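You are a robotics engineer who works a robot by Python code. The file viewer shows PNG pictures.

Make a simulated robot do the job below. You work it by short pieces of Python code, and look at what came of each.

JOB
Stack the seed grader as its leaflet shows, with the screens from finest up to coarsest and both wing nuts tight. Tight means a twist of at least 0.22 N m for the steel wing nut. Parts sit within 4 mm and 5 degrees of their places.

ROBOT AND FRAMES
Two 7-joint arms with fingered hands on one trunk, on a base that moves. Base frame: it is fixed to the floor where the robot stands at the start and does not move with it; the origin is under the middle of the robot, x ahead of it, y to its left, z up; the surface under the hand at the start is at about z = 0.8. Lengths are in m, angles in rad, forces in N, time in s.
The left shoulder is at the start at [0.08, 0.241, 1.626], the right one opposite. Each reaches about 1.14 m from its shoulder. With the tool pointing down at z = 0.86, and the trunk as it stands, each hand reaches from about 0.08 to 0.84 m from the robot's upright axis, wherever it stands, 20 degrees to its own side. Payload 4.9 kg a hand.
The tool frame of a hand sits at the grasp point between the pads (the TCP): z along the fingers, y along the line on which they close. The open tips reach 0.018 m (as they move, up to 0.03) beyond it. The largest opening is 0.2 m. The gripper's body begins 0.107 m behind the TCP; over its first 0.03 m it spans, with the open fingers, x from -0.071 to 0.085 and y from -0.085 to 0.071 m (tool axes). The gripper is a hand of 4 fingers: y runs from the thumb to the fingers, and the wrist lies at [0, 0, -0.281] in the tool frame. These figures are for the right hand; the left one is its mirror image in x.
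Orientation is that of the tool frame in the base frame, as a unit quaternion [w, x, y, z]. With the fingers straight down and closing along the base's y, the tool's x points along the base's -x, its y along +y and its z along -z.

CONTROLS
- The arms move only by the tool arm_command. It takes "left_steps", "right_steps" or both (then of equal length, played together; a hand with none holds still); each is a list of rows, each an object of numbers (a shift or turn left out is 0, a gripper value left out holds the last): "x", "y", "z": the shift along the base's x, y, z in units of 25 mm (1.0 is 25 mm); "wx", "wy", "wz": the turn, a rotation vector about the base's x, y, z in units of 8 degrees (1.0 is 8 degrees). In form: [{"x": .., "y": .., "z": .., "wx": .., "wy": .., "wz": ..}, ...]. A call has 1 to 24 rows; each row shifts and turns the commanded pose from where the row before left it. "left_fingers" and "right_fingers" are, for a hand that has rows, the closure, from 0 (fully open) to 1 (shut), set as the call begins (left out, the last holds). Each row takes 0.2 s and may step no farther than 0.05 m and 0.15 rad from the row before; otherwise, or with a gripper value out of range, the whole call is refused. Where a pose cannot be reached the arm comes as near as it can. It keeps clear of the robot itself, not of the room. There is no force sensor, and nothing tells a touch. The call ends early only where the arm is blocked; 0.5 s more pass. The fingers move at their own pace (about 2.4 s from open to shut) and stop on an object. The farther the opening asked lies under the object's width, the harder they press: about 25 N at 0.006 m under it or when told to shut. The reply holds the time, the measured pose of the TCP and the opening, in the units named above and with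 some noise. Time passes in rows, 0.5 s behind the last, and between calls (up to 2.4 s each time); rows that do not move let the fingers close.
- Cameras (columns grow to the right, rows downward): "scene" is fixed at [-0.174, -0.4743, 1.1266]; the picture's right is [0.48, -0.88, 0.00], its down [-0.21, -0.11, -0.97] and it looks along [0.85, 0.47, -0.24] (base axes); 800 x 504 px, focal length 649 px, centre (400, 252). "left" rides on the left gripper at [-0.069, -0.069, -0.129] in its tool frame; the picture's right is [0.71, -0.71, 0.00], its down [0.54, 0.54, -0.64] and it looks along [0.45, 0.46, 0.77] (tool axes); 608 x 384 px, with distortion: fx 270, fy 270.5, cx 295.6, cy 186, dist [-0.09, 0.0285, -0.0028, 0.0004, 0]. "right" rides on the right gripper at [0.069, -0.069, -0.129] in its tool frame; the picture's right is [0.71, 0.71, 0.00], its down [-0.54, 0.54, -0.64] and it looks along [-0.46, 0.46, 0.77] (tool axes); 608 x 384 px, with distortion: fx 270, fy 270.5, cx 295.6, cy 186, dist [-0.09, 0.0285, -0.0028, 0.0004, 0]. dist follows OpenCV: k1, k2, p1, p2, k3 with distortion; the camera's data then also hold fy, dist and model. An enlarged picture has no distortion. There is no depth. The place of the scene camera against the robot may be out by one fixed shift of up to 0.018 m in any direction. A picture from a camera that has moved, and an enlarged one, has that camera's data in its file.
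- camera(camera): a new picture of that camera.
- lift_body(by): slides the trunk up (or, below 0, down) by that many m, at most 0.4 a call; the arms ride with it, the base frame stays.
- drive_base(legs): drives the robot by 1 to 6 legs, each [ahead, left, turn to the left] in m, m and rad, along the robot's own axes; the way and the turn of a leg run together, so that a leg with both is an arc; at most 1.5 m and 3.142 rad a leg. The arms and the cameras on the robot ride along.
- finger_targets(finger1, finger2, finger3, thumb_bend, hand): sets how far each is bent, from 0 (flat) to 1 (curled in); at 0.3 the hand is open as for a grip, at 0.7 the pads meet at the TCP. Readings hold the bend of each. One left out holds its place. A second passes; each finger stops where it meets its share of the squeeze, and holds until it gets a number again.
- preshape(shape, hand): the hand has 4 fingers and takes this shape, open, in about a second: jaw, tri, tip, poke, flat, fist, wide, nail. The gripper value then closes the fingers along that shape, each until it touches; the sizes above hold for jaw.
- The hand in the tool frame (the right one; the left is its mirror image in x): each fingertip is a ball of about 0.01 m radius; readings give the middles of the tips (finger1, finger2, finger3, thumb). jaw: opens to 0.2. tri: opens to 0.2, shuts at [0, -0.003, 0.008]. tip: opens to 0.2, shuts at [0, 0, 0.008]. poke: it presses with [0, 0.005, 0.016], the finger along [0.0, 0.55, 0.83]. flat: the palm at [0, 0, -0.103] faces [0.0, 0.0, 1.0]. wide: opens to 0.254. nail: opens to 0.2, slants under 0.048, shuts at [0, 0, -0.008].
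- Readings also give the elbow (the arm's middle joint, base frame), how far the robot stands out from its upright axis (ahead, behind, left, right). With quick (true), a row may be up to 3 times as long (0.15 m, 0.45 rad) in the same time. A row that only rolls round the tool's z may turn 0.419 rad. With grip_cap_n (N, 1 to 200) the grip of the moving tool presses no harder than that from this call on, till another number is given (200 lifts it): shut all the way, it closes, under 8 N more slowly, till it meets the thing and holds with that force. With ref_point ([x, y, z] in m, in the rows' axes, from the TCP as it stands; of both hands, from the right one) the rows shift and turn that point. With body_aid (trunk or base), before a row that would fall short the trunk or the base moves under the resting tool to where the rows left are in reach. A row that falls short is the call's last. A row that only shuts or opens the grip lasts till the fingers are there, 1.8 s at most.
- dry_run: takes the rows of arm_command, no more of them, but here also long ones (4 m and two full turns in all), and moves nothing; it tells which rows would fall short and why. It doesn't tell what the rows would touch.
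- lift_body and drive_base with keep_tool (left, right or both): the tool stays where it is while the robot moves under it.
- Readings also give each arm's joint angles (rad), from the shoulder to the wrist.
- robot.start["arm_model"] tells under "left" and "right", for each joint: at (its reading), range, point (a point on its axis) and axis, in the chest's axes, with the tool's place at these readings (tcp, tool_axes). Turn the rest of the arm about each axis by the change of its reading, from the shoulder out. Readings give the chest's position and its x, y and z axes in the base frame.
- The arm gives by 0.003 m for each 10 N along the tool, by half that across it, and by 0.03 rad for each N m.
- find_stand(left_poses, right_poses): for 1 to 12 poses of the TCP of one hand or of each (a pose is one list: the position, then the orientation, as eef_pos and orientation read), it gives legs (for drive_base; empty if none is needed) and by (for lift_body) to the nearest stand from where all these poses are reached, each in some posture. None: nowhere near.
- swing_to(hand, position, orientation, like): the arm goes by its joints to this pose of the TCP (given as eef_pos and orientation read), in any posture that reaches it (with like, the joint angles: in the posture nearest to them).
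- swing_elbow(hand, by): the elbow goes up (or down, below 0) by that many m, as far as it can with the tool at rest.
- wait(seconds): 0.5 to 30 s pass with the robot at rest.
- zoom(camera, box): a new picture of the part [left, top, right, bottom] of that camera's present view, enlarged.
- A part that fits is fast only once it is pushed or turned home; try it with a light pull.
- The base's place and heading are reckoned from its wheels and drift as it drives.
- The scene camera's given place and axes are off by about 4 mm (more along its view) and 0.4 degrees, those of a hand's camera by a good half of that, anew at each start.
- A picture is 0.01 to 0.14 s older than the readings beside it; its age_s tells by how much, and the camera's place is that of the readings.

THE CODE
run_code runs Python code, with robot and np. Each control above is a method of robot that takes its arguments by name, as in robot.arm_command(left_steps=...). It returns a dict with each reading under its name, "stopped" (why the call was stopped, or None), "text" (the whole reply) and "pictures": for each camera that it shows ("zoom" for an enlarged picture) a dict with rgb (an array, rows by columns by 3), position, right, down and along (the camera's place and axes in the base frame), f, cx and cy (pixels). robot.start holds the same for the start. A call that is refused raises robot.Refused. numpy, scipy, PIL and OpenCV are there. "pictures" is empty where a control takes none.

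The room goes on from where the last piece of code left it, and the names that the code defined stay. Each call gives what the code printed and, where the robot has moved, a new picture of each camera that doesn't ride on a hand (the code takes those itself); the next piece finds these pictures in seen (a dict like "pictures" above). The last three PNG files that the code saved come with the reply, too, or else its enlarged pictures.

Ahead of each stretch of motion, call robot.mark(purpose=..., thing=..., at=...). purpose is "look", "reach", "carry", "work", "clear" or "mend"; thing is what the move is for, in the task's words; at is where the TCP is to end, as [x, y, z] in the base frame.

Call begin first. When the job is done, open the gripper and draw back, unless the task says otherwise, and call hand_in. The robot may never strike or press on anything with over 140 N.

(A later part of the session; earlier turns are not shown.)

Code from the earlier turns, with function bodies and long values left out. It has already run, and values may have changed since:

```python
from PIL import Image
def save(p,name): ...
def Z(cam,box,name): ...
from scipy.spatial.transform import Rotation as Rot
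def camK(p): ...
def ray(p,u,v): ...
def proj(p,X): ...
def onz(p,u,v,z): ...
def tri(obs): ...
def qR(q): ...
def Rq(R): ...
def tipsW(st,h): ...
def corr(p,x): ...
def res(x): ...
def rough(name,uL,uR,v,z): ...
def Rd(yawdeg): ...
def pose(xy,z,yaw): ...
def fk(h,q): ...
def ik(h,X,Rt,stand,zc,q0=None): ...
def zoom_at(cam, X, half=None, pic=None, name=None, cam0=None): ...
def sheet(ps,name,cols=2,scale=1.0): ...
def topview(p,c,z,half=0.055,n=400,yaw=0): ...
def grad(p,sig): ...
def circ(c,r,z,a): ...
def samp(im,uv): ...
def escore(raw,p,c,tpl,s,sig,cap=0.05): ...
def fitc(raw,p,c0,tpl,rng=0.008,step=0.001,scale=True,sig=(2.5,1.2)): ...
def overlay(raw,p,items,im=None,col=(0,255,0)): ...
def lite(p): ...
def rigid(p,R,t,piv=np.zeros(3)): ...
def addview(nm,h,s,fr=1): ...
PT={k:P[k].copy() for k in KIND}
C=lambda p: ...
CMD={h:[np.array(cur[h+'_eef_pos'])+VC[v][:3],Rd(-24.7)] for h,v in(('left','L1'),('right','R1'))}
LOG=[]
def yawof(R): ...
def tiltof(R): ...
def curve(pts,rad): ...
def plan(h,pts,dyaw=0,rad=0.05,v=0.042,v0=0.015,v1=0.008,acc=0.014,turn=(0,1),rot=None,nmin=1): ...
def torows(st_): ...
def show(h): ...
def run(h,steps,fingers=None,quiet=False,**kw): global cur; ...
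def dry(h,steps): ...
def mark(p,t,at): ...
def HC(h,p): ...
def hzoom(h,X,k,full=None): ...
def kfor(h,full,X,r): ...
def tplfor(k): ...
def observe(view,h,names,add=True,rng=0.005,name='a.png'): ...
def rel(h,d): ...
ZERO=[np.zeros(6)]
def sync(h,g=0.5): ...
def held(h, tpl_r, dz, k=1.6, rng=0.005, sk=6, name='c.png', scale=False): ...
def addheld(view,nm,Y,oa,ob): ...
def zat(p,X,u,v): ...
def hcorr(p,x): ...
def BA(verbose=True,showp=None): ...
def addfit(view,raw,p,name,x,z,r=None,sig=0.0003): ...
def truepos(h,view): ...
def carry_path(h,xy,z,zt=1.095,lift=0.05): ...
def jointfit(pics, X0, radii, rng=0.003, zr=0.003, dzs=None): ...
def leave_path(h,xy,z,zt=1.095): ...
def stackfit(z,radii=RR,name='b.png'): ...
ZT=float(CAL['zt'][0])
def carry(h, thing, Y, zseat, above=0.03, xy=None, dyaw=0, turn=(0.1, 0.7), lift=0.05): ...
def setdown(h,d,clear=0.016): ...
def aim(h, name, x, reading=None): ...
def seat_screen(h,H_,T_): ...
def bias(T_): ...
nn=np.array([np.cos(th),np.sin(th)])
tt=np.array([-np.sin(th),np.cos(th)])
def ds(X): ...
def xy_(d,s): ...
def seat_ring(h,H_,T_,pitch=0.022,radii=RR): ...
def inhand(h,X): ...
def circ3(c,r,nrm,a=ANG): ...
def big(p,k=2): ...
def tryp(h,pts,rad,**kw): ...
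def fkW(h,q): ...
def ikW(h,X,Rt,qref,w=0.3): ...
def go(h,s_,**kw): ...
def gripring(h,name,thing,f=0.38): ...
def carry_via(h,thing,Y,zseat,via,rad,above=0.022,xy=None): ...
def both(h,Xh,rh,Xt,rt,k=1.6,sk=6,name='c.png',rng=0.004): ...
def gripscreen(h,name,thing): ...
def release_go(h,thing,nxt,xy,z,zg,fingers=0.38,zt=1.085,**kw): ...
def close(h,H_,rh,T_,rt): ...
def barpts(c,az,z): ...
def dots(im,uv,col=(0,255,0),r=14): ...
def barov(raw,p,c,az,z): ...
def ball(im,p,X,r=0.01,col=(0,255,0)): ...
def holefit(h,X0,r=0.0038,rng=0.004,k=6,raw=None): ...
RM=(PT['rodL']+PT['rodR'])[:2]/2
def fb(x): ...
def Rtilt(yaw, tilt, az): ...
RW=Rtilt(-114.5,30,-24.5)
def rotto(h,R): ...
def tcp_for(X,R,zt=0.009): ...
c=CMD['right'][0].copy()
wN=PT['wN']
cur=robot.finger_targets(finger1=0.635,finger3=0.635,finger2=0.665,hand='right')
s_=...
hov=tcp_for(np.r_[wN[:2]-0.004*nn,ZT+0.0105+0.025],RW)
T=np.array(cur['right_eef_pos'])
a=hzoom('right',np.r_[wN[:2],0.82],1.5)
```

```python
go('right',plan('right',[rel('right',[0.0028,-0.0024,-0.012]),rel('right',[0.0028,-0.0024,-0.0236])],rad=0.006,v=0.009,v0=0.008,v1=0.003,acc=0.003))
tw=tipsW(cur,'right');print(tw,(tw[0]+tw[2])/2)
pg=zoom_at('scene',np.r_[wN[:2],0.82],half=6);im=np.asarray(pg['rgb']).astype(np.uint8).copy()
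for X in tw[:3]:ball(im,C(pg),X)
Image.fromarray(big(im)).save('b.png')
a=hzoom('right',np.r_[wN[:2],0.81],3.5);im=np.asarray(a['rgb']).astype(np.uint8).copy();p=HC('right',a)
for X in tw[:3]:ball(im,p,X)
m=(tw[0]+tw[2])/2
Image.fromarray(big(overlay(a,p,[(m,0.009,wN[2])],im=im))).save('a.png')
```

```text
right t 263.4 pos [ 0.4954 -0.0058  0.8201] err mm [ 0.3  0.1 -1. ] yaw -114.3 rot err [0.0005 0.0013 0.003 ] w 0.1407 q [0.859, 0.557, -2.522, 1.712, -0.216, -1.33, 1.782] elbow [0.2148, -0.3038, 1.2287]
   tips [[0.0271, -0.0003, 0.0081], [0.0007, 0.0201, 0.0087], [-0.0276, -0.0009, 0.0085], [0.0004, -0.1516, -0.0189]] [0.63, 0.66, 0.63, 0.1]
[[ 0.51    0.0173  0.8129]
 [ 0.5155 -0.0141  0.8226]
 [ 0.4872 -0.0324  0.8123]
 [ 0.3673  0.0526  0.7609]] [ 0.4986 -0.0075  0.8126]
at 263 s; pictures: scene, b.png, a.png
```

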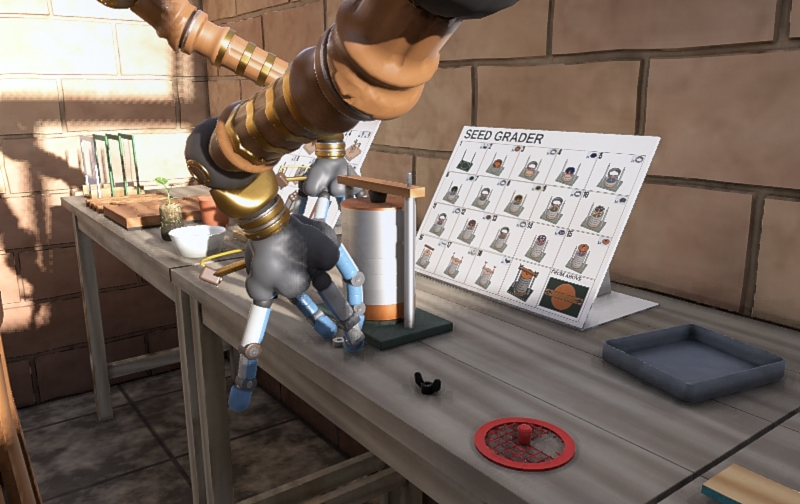

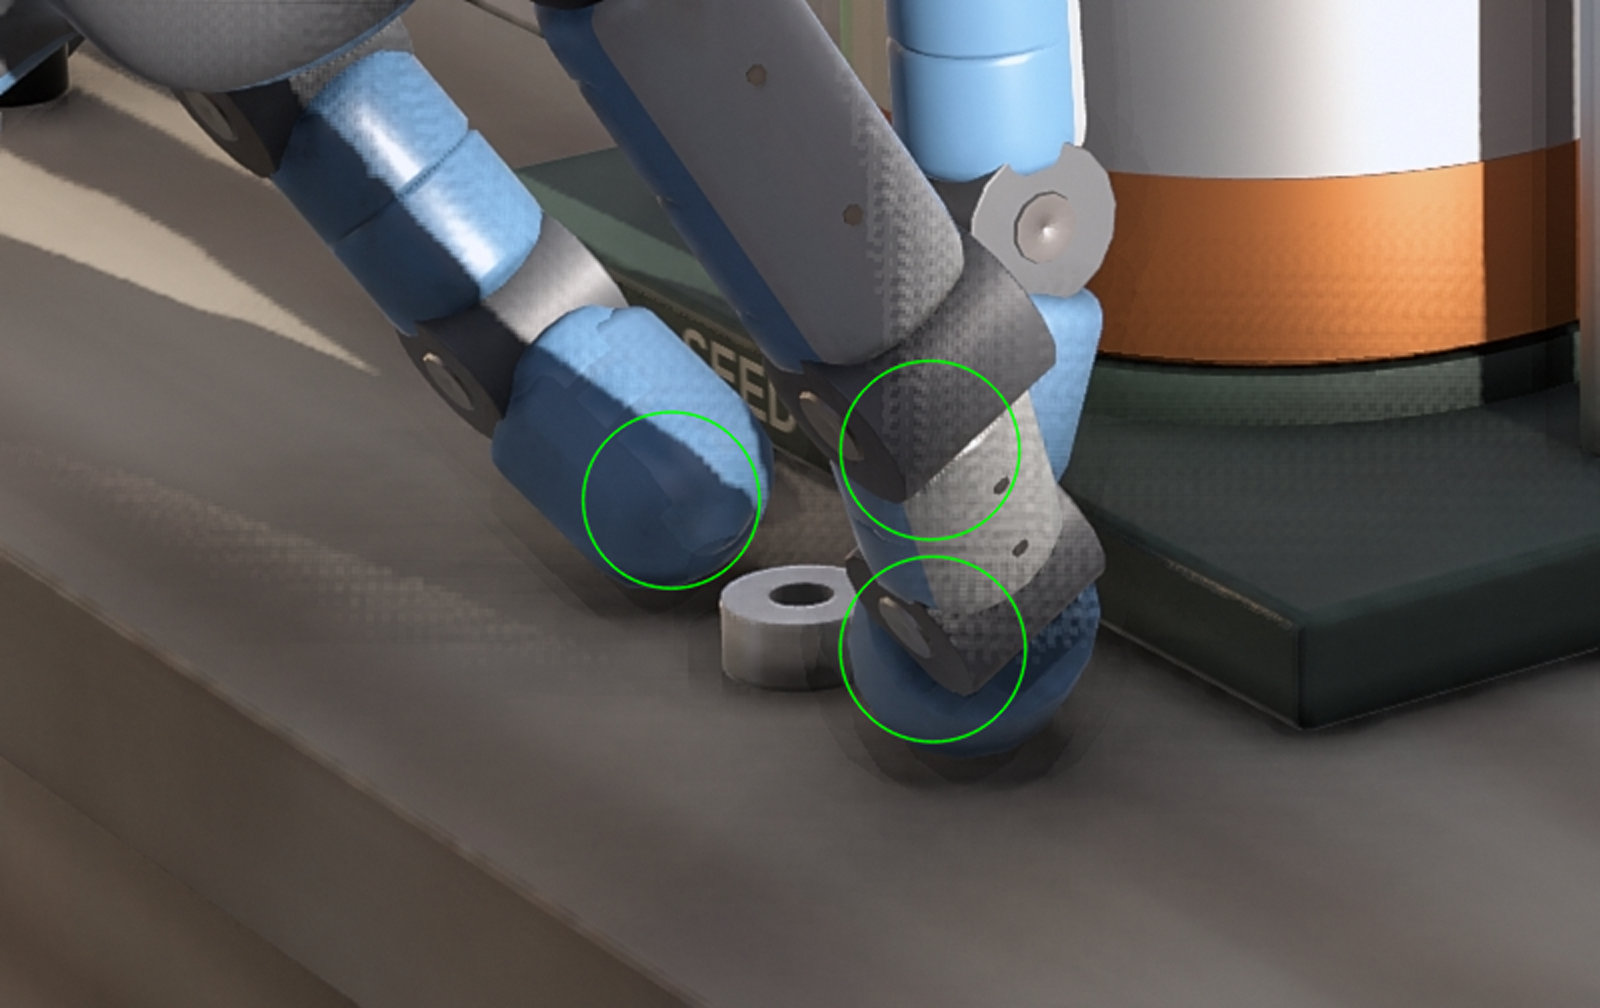

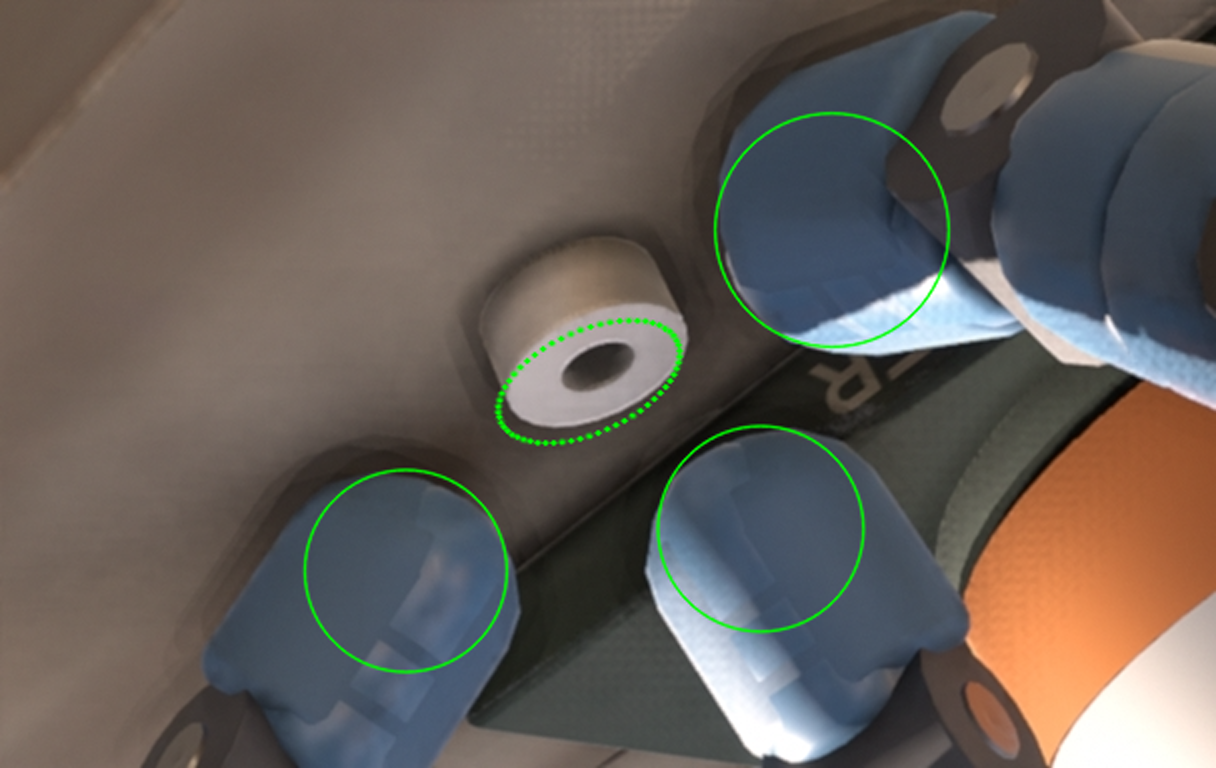

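```python
run('right',[np.r_[0.0007*tt,-0.001,0,0,0]],grip_cap_n=8,quiet=True)
cur=robot.finger_targets(finger1=0.74,finger3=0.74,hand='right');show('right')
def washer_views(h,X,k=3.5):
    tw=tipsW(cur,h);pg=zoom_at('scene',X,half=6);im=np.asarray(pg['rgb']).astype(np.uint8).copy()
    Image.fromarray(big(im[102:402,200:600],3)).save('b.png')
    a=hzoom(h,X,k);Image.fromarray(big(a)).save('a.png');print(tw);return a,pg
washer_views('right',np.r_[wN[:2],0.81]);
```

```text
right t 265.3 pos [ 0.4956 -0.0058  0.8197] err mm [ 0.2 -0.5 -0.4] yaw -114.3 rot err [0.0005 0.0013 0.003 ] w 0.1407 q [0.859, 0.557, -2.52, 1.71, -0.215, -1.328, 1.78] elbow [0.2148, -0.3038, 1.2287]
   tips [[0.0216, 0.0006, 0.0077], [0.0007, 0.0201, 0.0087], [-0.0222, -0.0001, 0.0087], [-0.0004, -0.1521, -0.0188]] [0.65, 0.66, 0.65, 0.09]
[[ 0.5085  0.0121  0.8133]
 [ 0.5157 -0.0141  0.8222]
 [ 0.4903 -0.0278  0.8121]
 [ 0.3668  0.052   0.7601]]
at 265 s; pictures: scene, b.png, a.png
```

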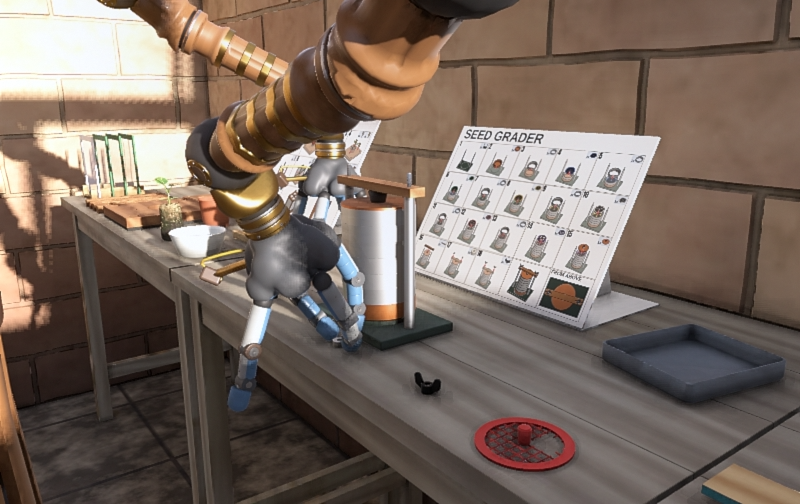

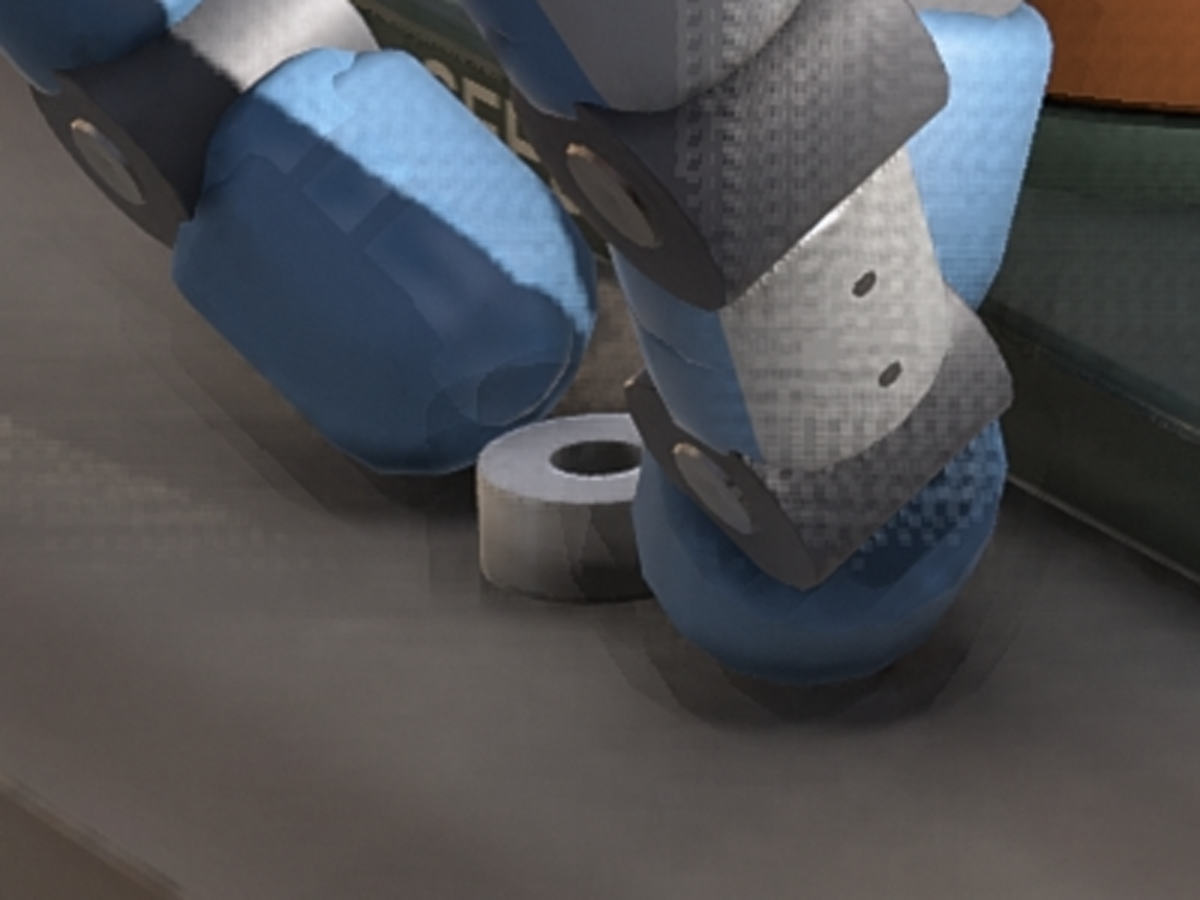

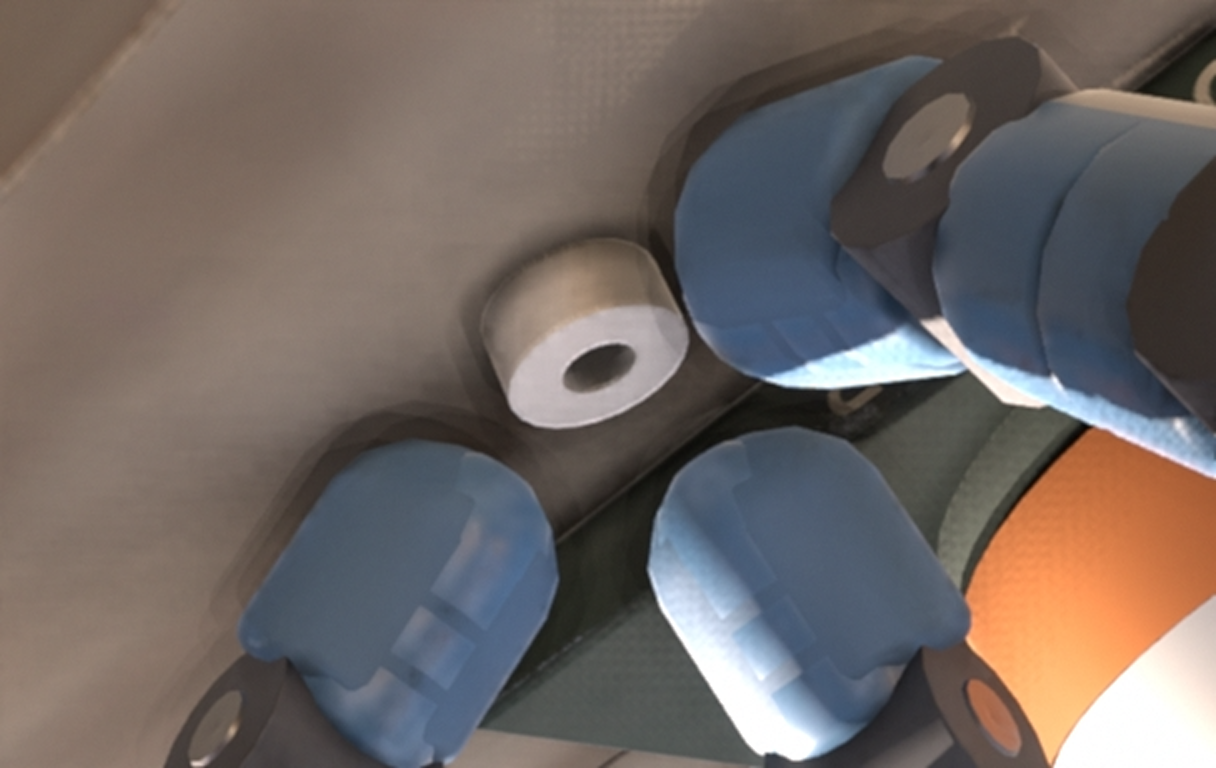

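```python
run('right',[np.r_[0,0,-0.0008,0,0,0]]+ZERO*5)
washer_views('right',np.r_[wN[:2],0.81]);
```

```text
right t 266.9 pos [ 0.4948 -0.0056  0.8199] err mm [-0.6 -0.3  0.6] yaw -114.4 rot err [ 0.0018 -0.0008  0.0018] w 0.1395 q [0.859, 0.557, -2.524, 1.712, -0.218, -1.328, 1.784] elbow [0.2148, -0.3038, 1.2287]
   tips [[0.0152, 0.0004, 0.009], [0.0007, 0.0201, 0.0087], [-0.0173, -0.0001, 0.0094], [-0.0004, -0.1521, -0.0188]] [0.68, 0.66, 0.67, 0.09]
[[ 0.5055  0.0063  0.8123]
 [ 0.5149 -0.014   0.8224]
 [ 0.4919 -0.0232  0.8117]
 [ 0.3662  0.0524  0.7601]]
at 267 s; pictures: scene, b.png, a.png
```

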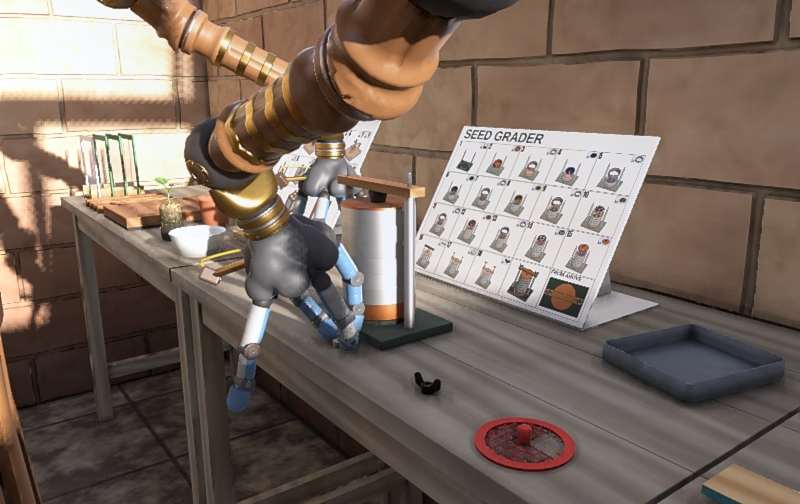

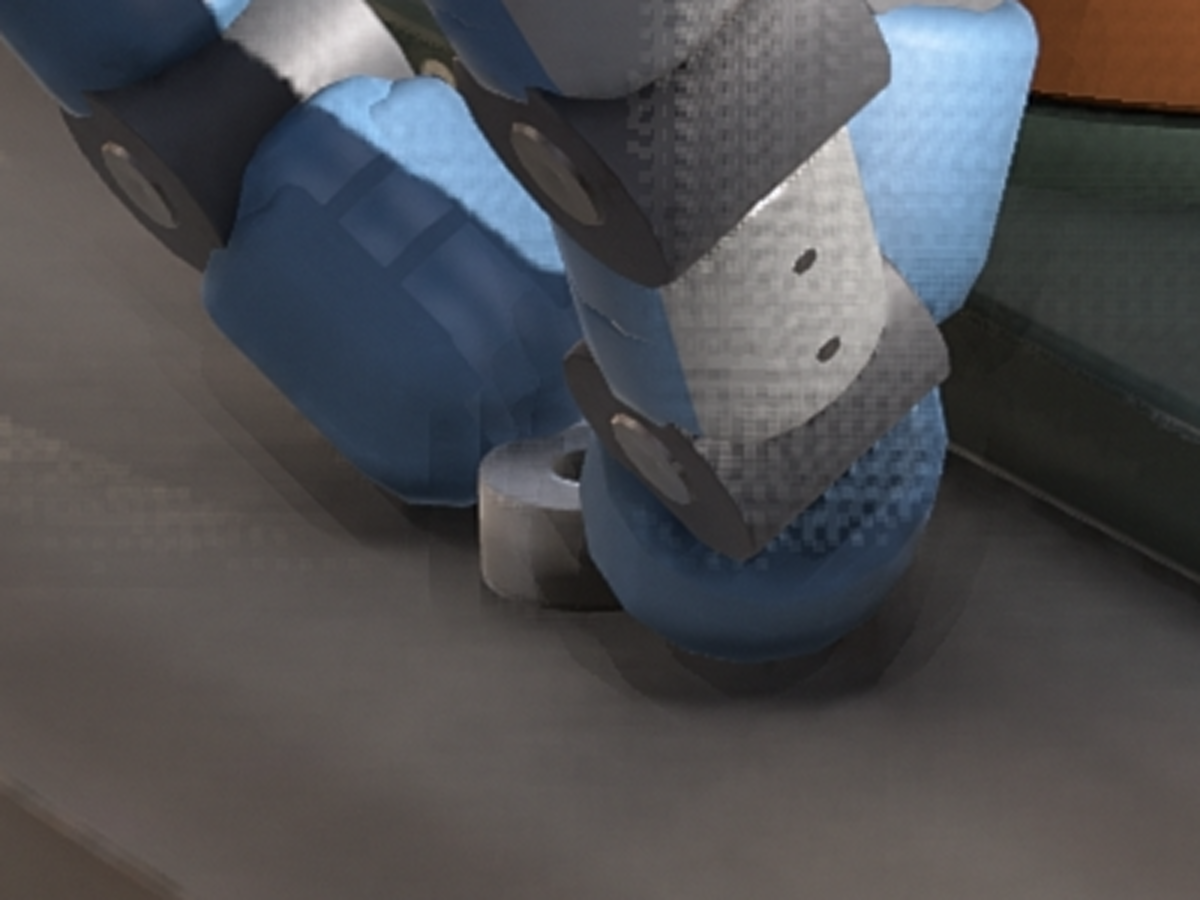

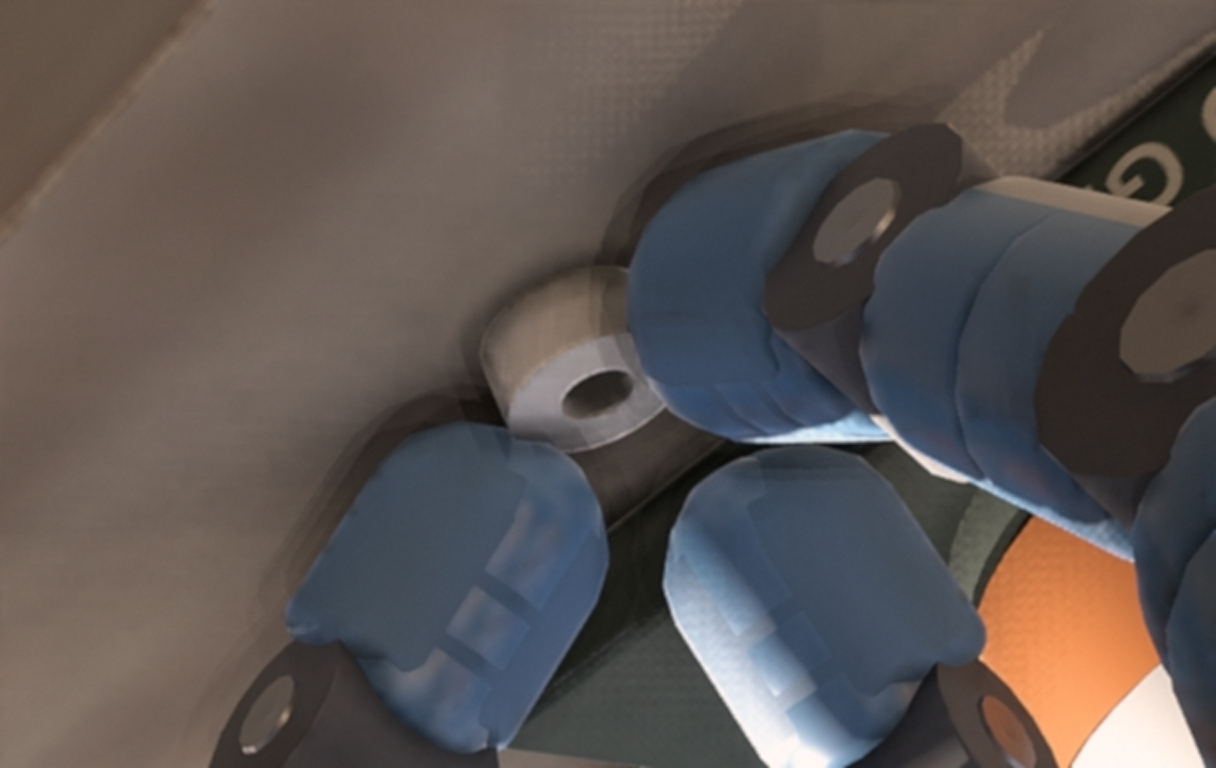

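```python
mark('carry','near spacer',tcp_for(np.r_[PT['rodR'][:2],1.02],RW))
go('right',plan('right',[rel('right',[0,0,0.008]),rel('right',np.r_[-0.004*nn,0.024])],rad=0.005,v=0.008,v0=0.003,v1=0.006,acc=0.003))
tw=tipsW(cur,'right');washer_views('right',(tw[0]+tw[2])/2-[0,0,0.003]);
```

```text
right t 268.3 pos [ 0.4908 -0.0047  0.8433] err mm [-1.  -1.1 -0. ] yaw -114.3 rot err [0.0001 0.001  0.004 ] w 0.1376 q [0.867, 0.576, -2.529, 1.782, -0.206, -1.381, 1.772] elbow [0.2135, -0.309, 1.2318]
   tips [[0.0139, -0.0021, 0.0089], [0.0007, 0.0201, 0.0087], [-0.0175, -0.0008, 0.0091], [-0.0004, -0.1521, -0.0188]] [0.68, 0.66, 0.67, 0.09]
[[ 0.4989  0.0069  0.8345]
 [ 0.5109 -0.013   0.8458]
 [ 0.4871 -0.0222  0.835 ]
 [ 0.3619  0.0529  0.7837]]
at 268 s; pictures: scene, b.png, a.png
```

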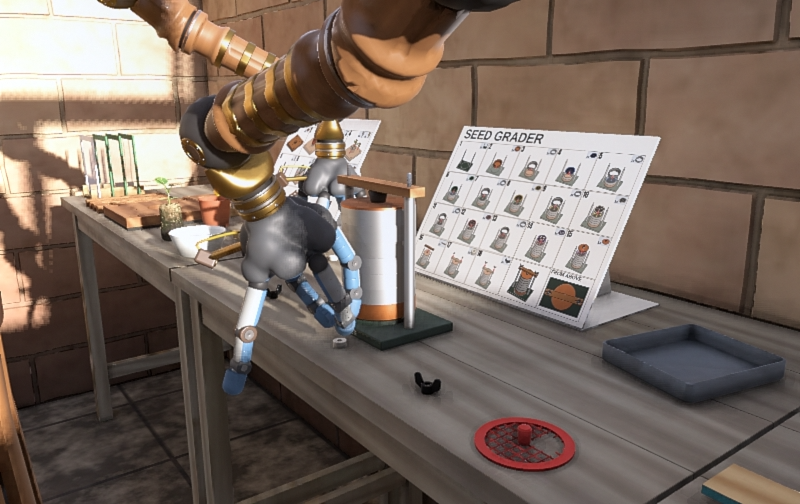

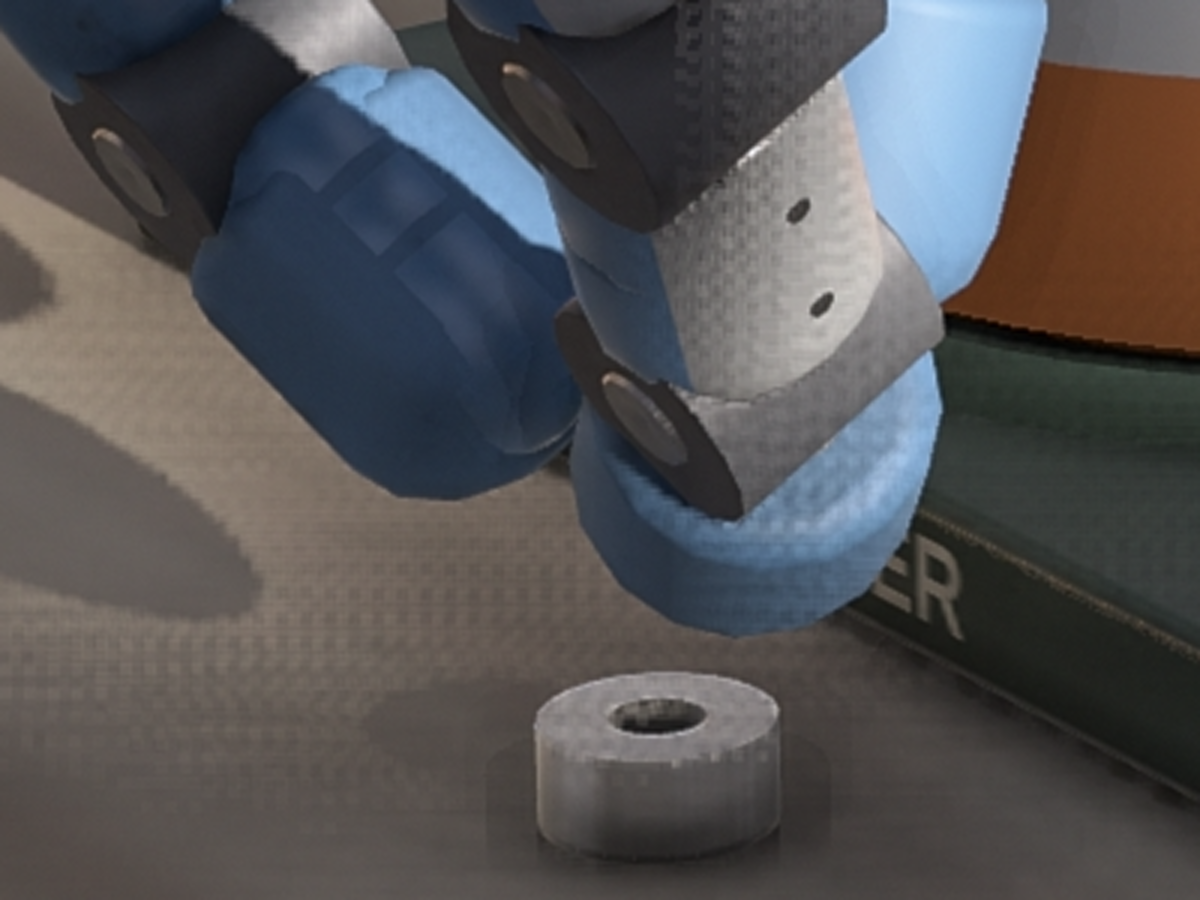

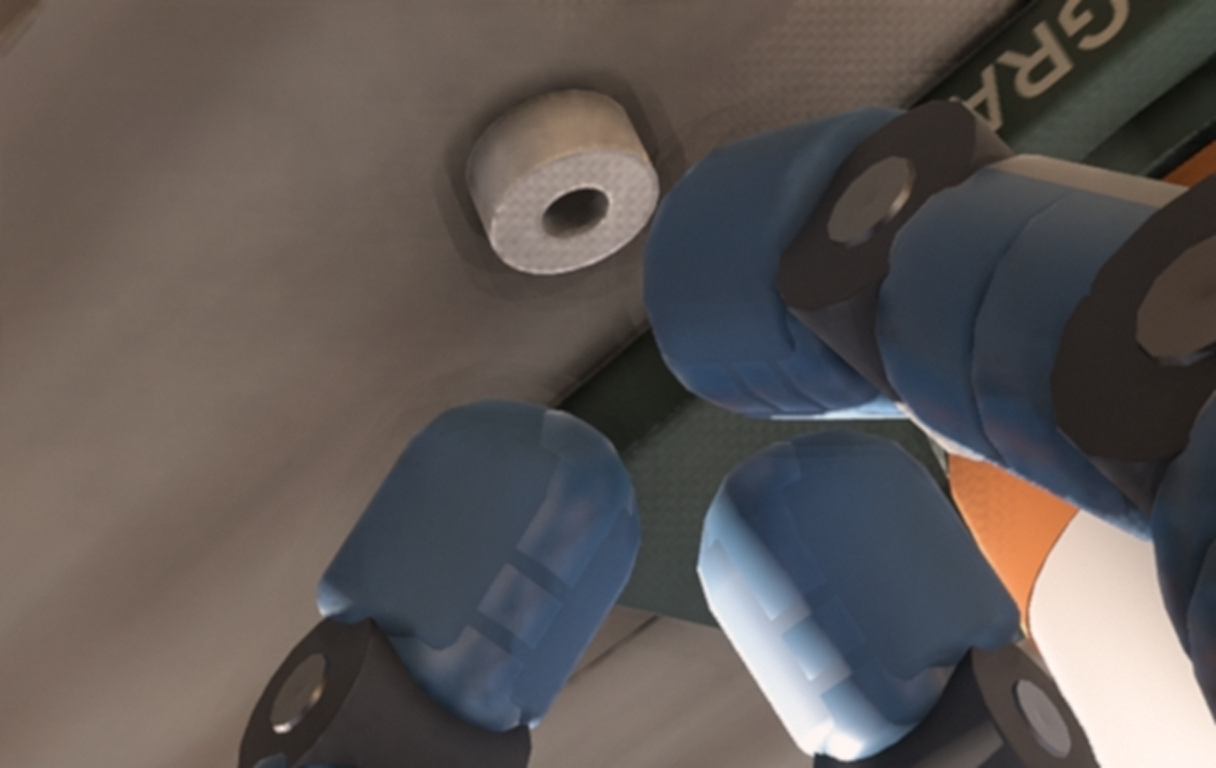

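```python
import inspect
full=robot.camera(camera='scene')['pictures']['scene']
save(full,'c.png')
pr=robot.camera(camera='right')['pictures']['right'];pl=robot.camera(camera='left')['pictures']['left']
sheet([big(pr,1.5),big(pl,1.5)],'a.png',cols=2)
z=[zoom_at('scene',PT[k],half=6) for k in ['wN','wF','nutR','nutL']]
sheet(z,'b.png',cols=2)
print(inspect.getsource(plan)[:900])
```

```text
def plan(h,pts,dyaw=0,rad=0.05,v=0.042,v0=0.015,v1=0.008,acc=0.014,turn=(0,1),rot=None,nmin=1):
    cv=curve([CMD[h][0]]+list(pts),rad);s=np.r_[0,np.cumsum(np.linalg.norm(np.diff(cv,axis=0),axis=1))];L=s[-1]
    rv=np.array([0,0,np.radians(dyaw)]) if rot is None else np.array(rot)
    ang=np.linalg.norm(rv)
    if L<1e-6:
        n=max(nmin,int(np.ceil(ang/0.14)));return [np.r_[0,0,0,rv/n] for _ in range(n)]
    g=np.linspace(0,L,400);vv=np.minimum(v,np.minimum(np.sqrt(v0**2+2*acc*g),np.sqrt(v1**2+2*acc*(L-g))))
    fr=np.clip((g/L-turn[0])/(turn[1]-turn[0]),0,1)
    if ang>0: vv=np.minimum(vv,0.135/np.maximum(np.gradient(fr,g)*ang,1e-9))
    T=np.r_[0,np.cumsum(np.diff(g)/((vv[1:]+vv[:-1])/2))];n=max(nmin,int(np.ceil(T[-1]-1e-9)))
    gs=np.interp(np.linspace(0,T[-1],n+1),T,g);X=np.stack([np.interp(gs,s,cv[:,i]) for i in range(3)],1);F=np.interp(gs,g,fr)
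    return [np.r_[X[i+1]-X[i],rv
at 268 s; pictures: c.png, a.png, b.png
```

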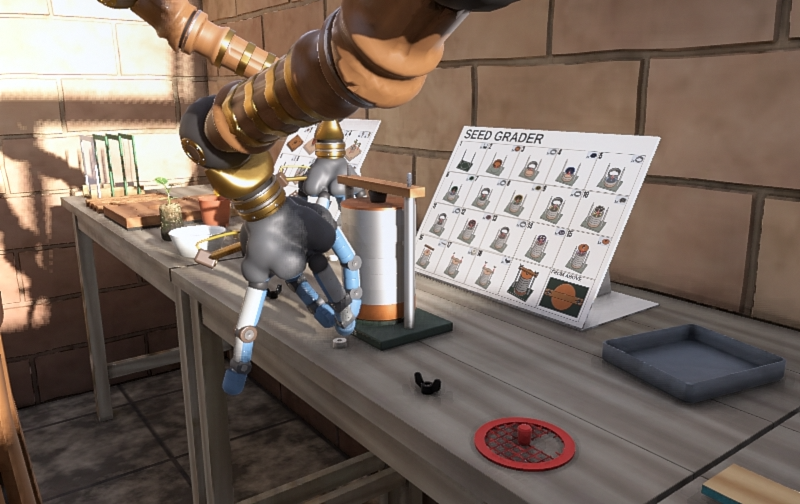

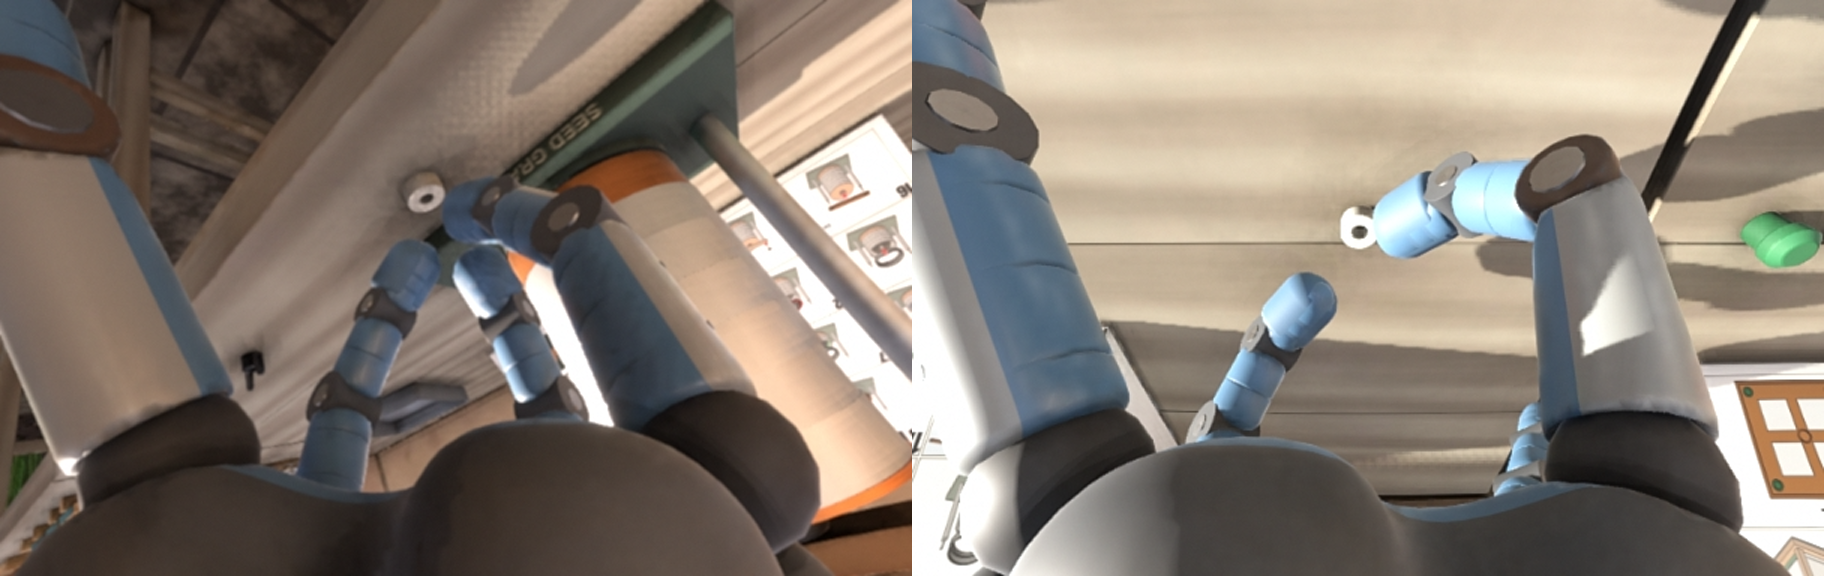

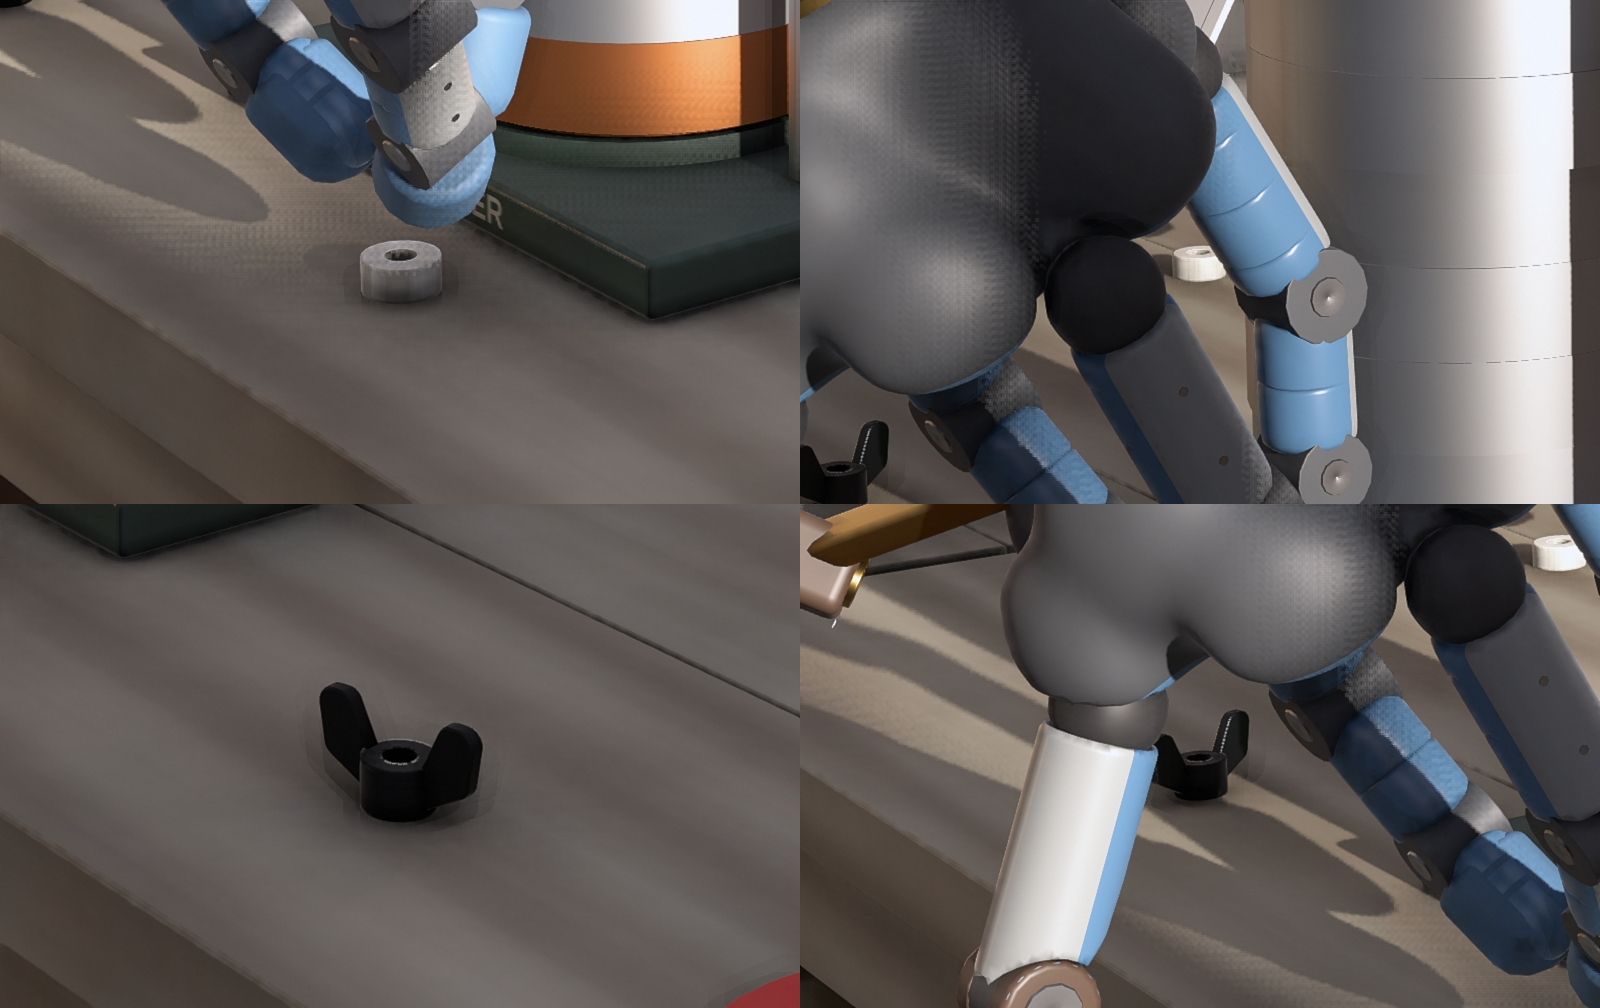

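```python
r=robot.camera(camera='right');print(r['text'])
for l in LOG[-8:]:
    st=l[3];h=l[0];print(h,st['t'],np.round(l[1],4),st[h+'_eef_pos'],st[h+'_bend'],st[h+'_fingertips'])
tw=tipsW(cur,'right');mid=(tw[0]+tw[2])/2
a=hzoom('right',mid+np.array([0,0,-0.005]),3.5);Image.fromarray(big(a)).save('a.png')
twl=tipsW(cur,'left');a=hzoom('left',(twl[1]+twl[3])/2,2.5);Image.fromarray(big(a)).save('b.png')
print(twl)
```

```text
taken
right 254.2 [ 0.6042 -0.0083  1.0431] [0.6025, -0.0087, 1.0438] [0.64, 0.1, 0.65, 0.1] [[0.0213, 0.0004, 0.0106], [-0.0006, 0.1393, -0.0107], [-0.0189, 0.0004, 0.0114], [0.0, -0.1512, -0.0181]]
right 255.5 [ 0.6042 -0.0083  1.0185] [0.6029, -0.0099, 1.0196] [0.64, 0.1, 0.65, 0.1] [[0.0213, 0.0004, 0.0106], [-0.0006, 0.1393, -0.0107], [-0.0189, 0.0, 0.0094], [0.0, -0.1512, -0.0181]]
right 260.2 [0.456 0.012 1.03 ] [0.4559, 0.0108, 1.0293] [0.63, 0.56, 0.63, 0.1] [[0.0271, -0.0003, 0.0081], [-0.0001, 0.0412, 0.0136], [-0.0276, -0.0009, 0.0085], [0.0004, -0.1516, -0.0189]]
right 262.2 [ 0.4923 -0.0035  0.8447] [0.494, -0.0033, 0.843] [0.63, 0.66, 0.63, 0.1] [[0.0271, -0.0003, 0.0081], [0.0007, 0.0201, 0.0087], [-0.0276, -0.0009, 0.0085], [0.0004, -0.1516, -0.0189]]
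right 263.4 [ 0.4951 -0.0059  0.8211] [0.4954, -0.0058, 0.8201] [0.63, 0.66, 0.63, 0.1] [[0.0271, -0.0003, 0.0081], [0.0007, 0.0201, 0.0087], [-0.0276, -0.0009, 0.0085], [0.0004, -0.1516, -0.0189]]
right 264.0 [ 0.4954 -0.0053  0.8201] [0.4957, -0.0059, 0.8196] [0.63, 0.66, 0.63, 0.1] [[0.0271, -0.0003, 0.0081], [0.0007, 0.0201, 0.0087], [-0.0276, -0.0009, 0.0085], [0.0004, -0.1516, -0.0189]]
right 266.9 [ 0.4954 -0.0053  0.8193] [0.4948, -0.0056, 0.8199] [0.68, 0.66, 0.67, 0.09] [[0.0152, 0.0004, 0.009], [0.0007, 0.0201, 0.0087], [-0.0173, -0.0001, 0.0094], [-0.0004, -0.1521, -0.0188]]
right 268.3 [ 0.4918 -0.0036  0.8433] [0.4908, -0.0047, 0.8433] [0.68, 0.66, 0.67, 0.09] [[0.0139, -0.0021, 0.0089], [0.0007, 0.0201, 0.0087], [-0.0175, -0.0008, 0.0091], [-0.0004, -0.1521, -0.0188]]
[[0.7412 0.2079 0.8444]
 [0.8864 0.2339 0.838 ]
 [1.0159 0.3072 0.8434]
 [0.8693 0.2809 0.8386]]
at 268 s; pictures: a.png, b.png
```

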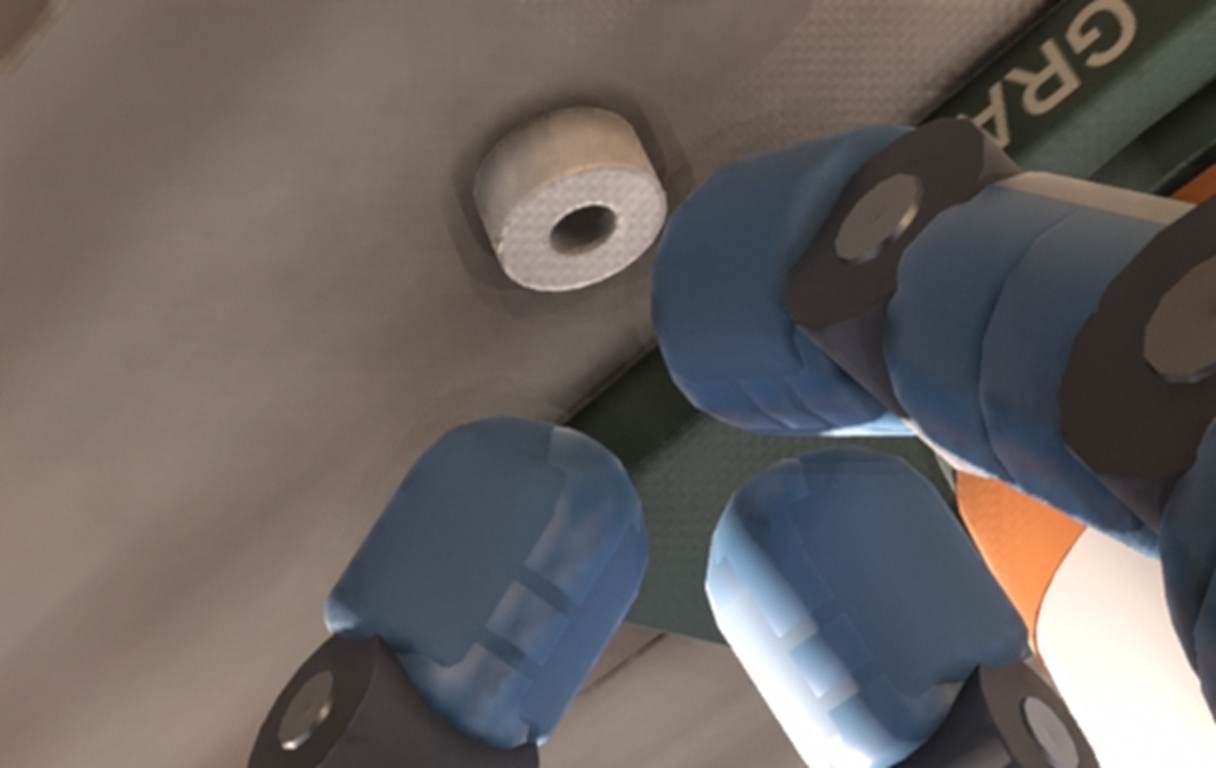

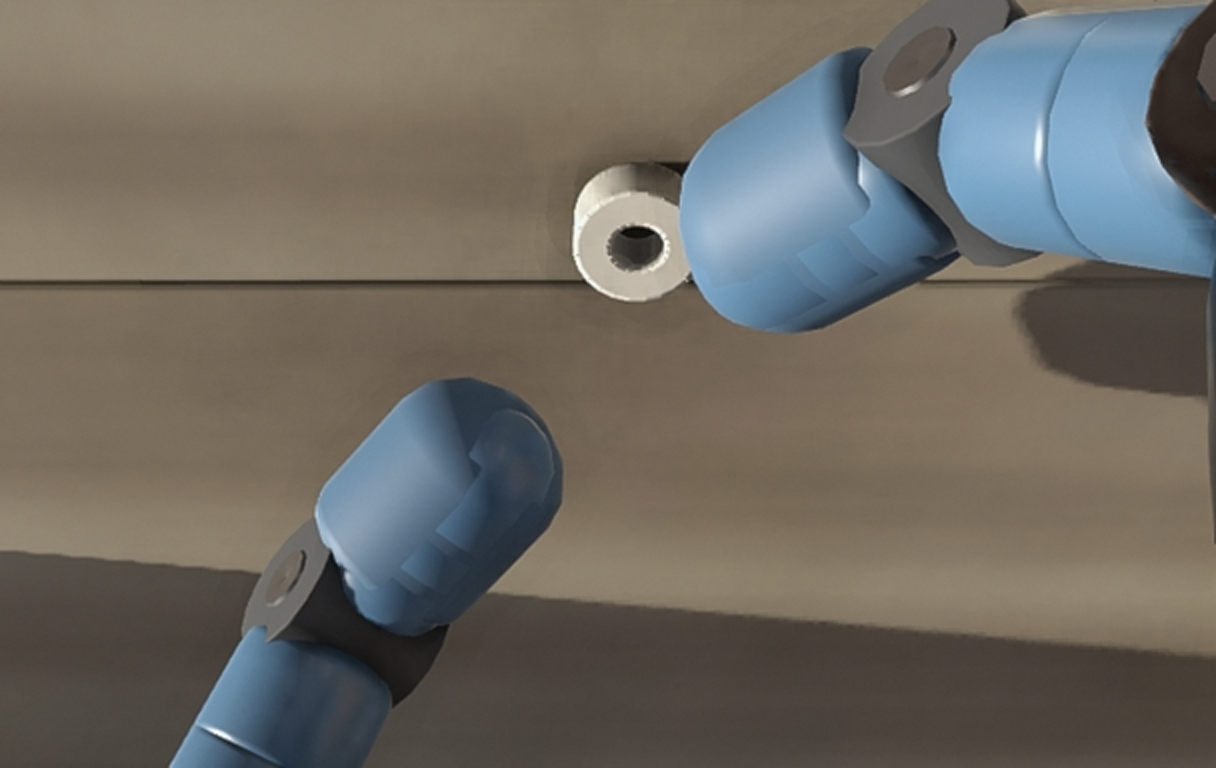

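```python
print(r.keys())
cur=robot.wait(seconds=0.5);show('right');show('left')
```

```text
dict_keys(['stopped', 'text', 'taken', 'pictures'])
right t 268.8 pos [ 0.4909 -0.0047  0.8432] err mm [-0.9 -1.1 -0.1] yaw -114.3 rot err [0.0001 0.001  0.004 ] w 0.1376 q [0.867, 0.576, -2.529, 1.782, -0.206, -1.381, 1.772] elbow [0.2135, -0.309, 1.2318]
   tips [[0.0139, -0.0021, 0.0089], [0.0007, 0.0201, 0.0087], [-0.0175, -0.0008, 0.0091], [-0.0004, -0.1521, -0.0188]] [0.68, 0.66, 0.67, 0.09]
left t 268.8 pos [0.8779 0.2577 0.8302] err mm [-1.4 -0.6  0.8] yaw -160.1 rot err [-0.0003  0.002   0.0021] w 0.0294 q [1.096, 0.866, -1.925, 1.237, 0.935, -1.091, -0.36] elbow [0.6181, 0.5085, 1.3254]
   tips [[-0.1456, 0.0002, -0.014], [-0.0002, 0.0252, -0.0079], [0.1465, 0.0004, -0.0136], [-0.0003, -0.0248, -0.0085]] [0.0, 0.7, 0.0, 0.59]
at 269 s; pictures: scene
```

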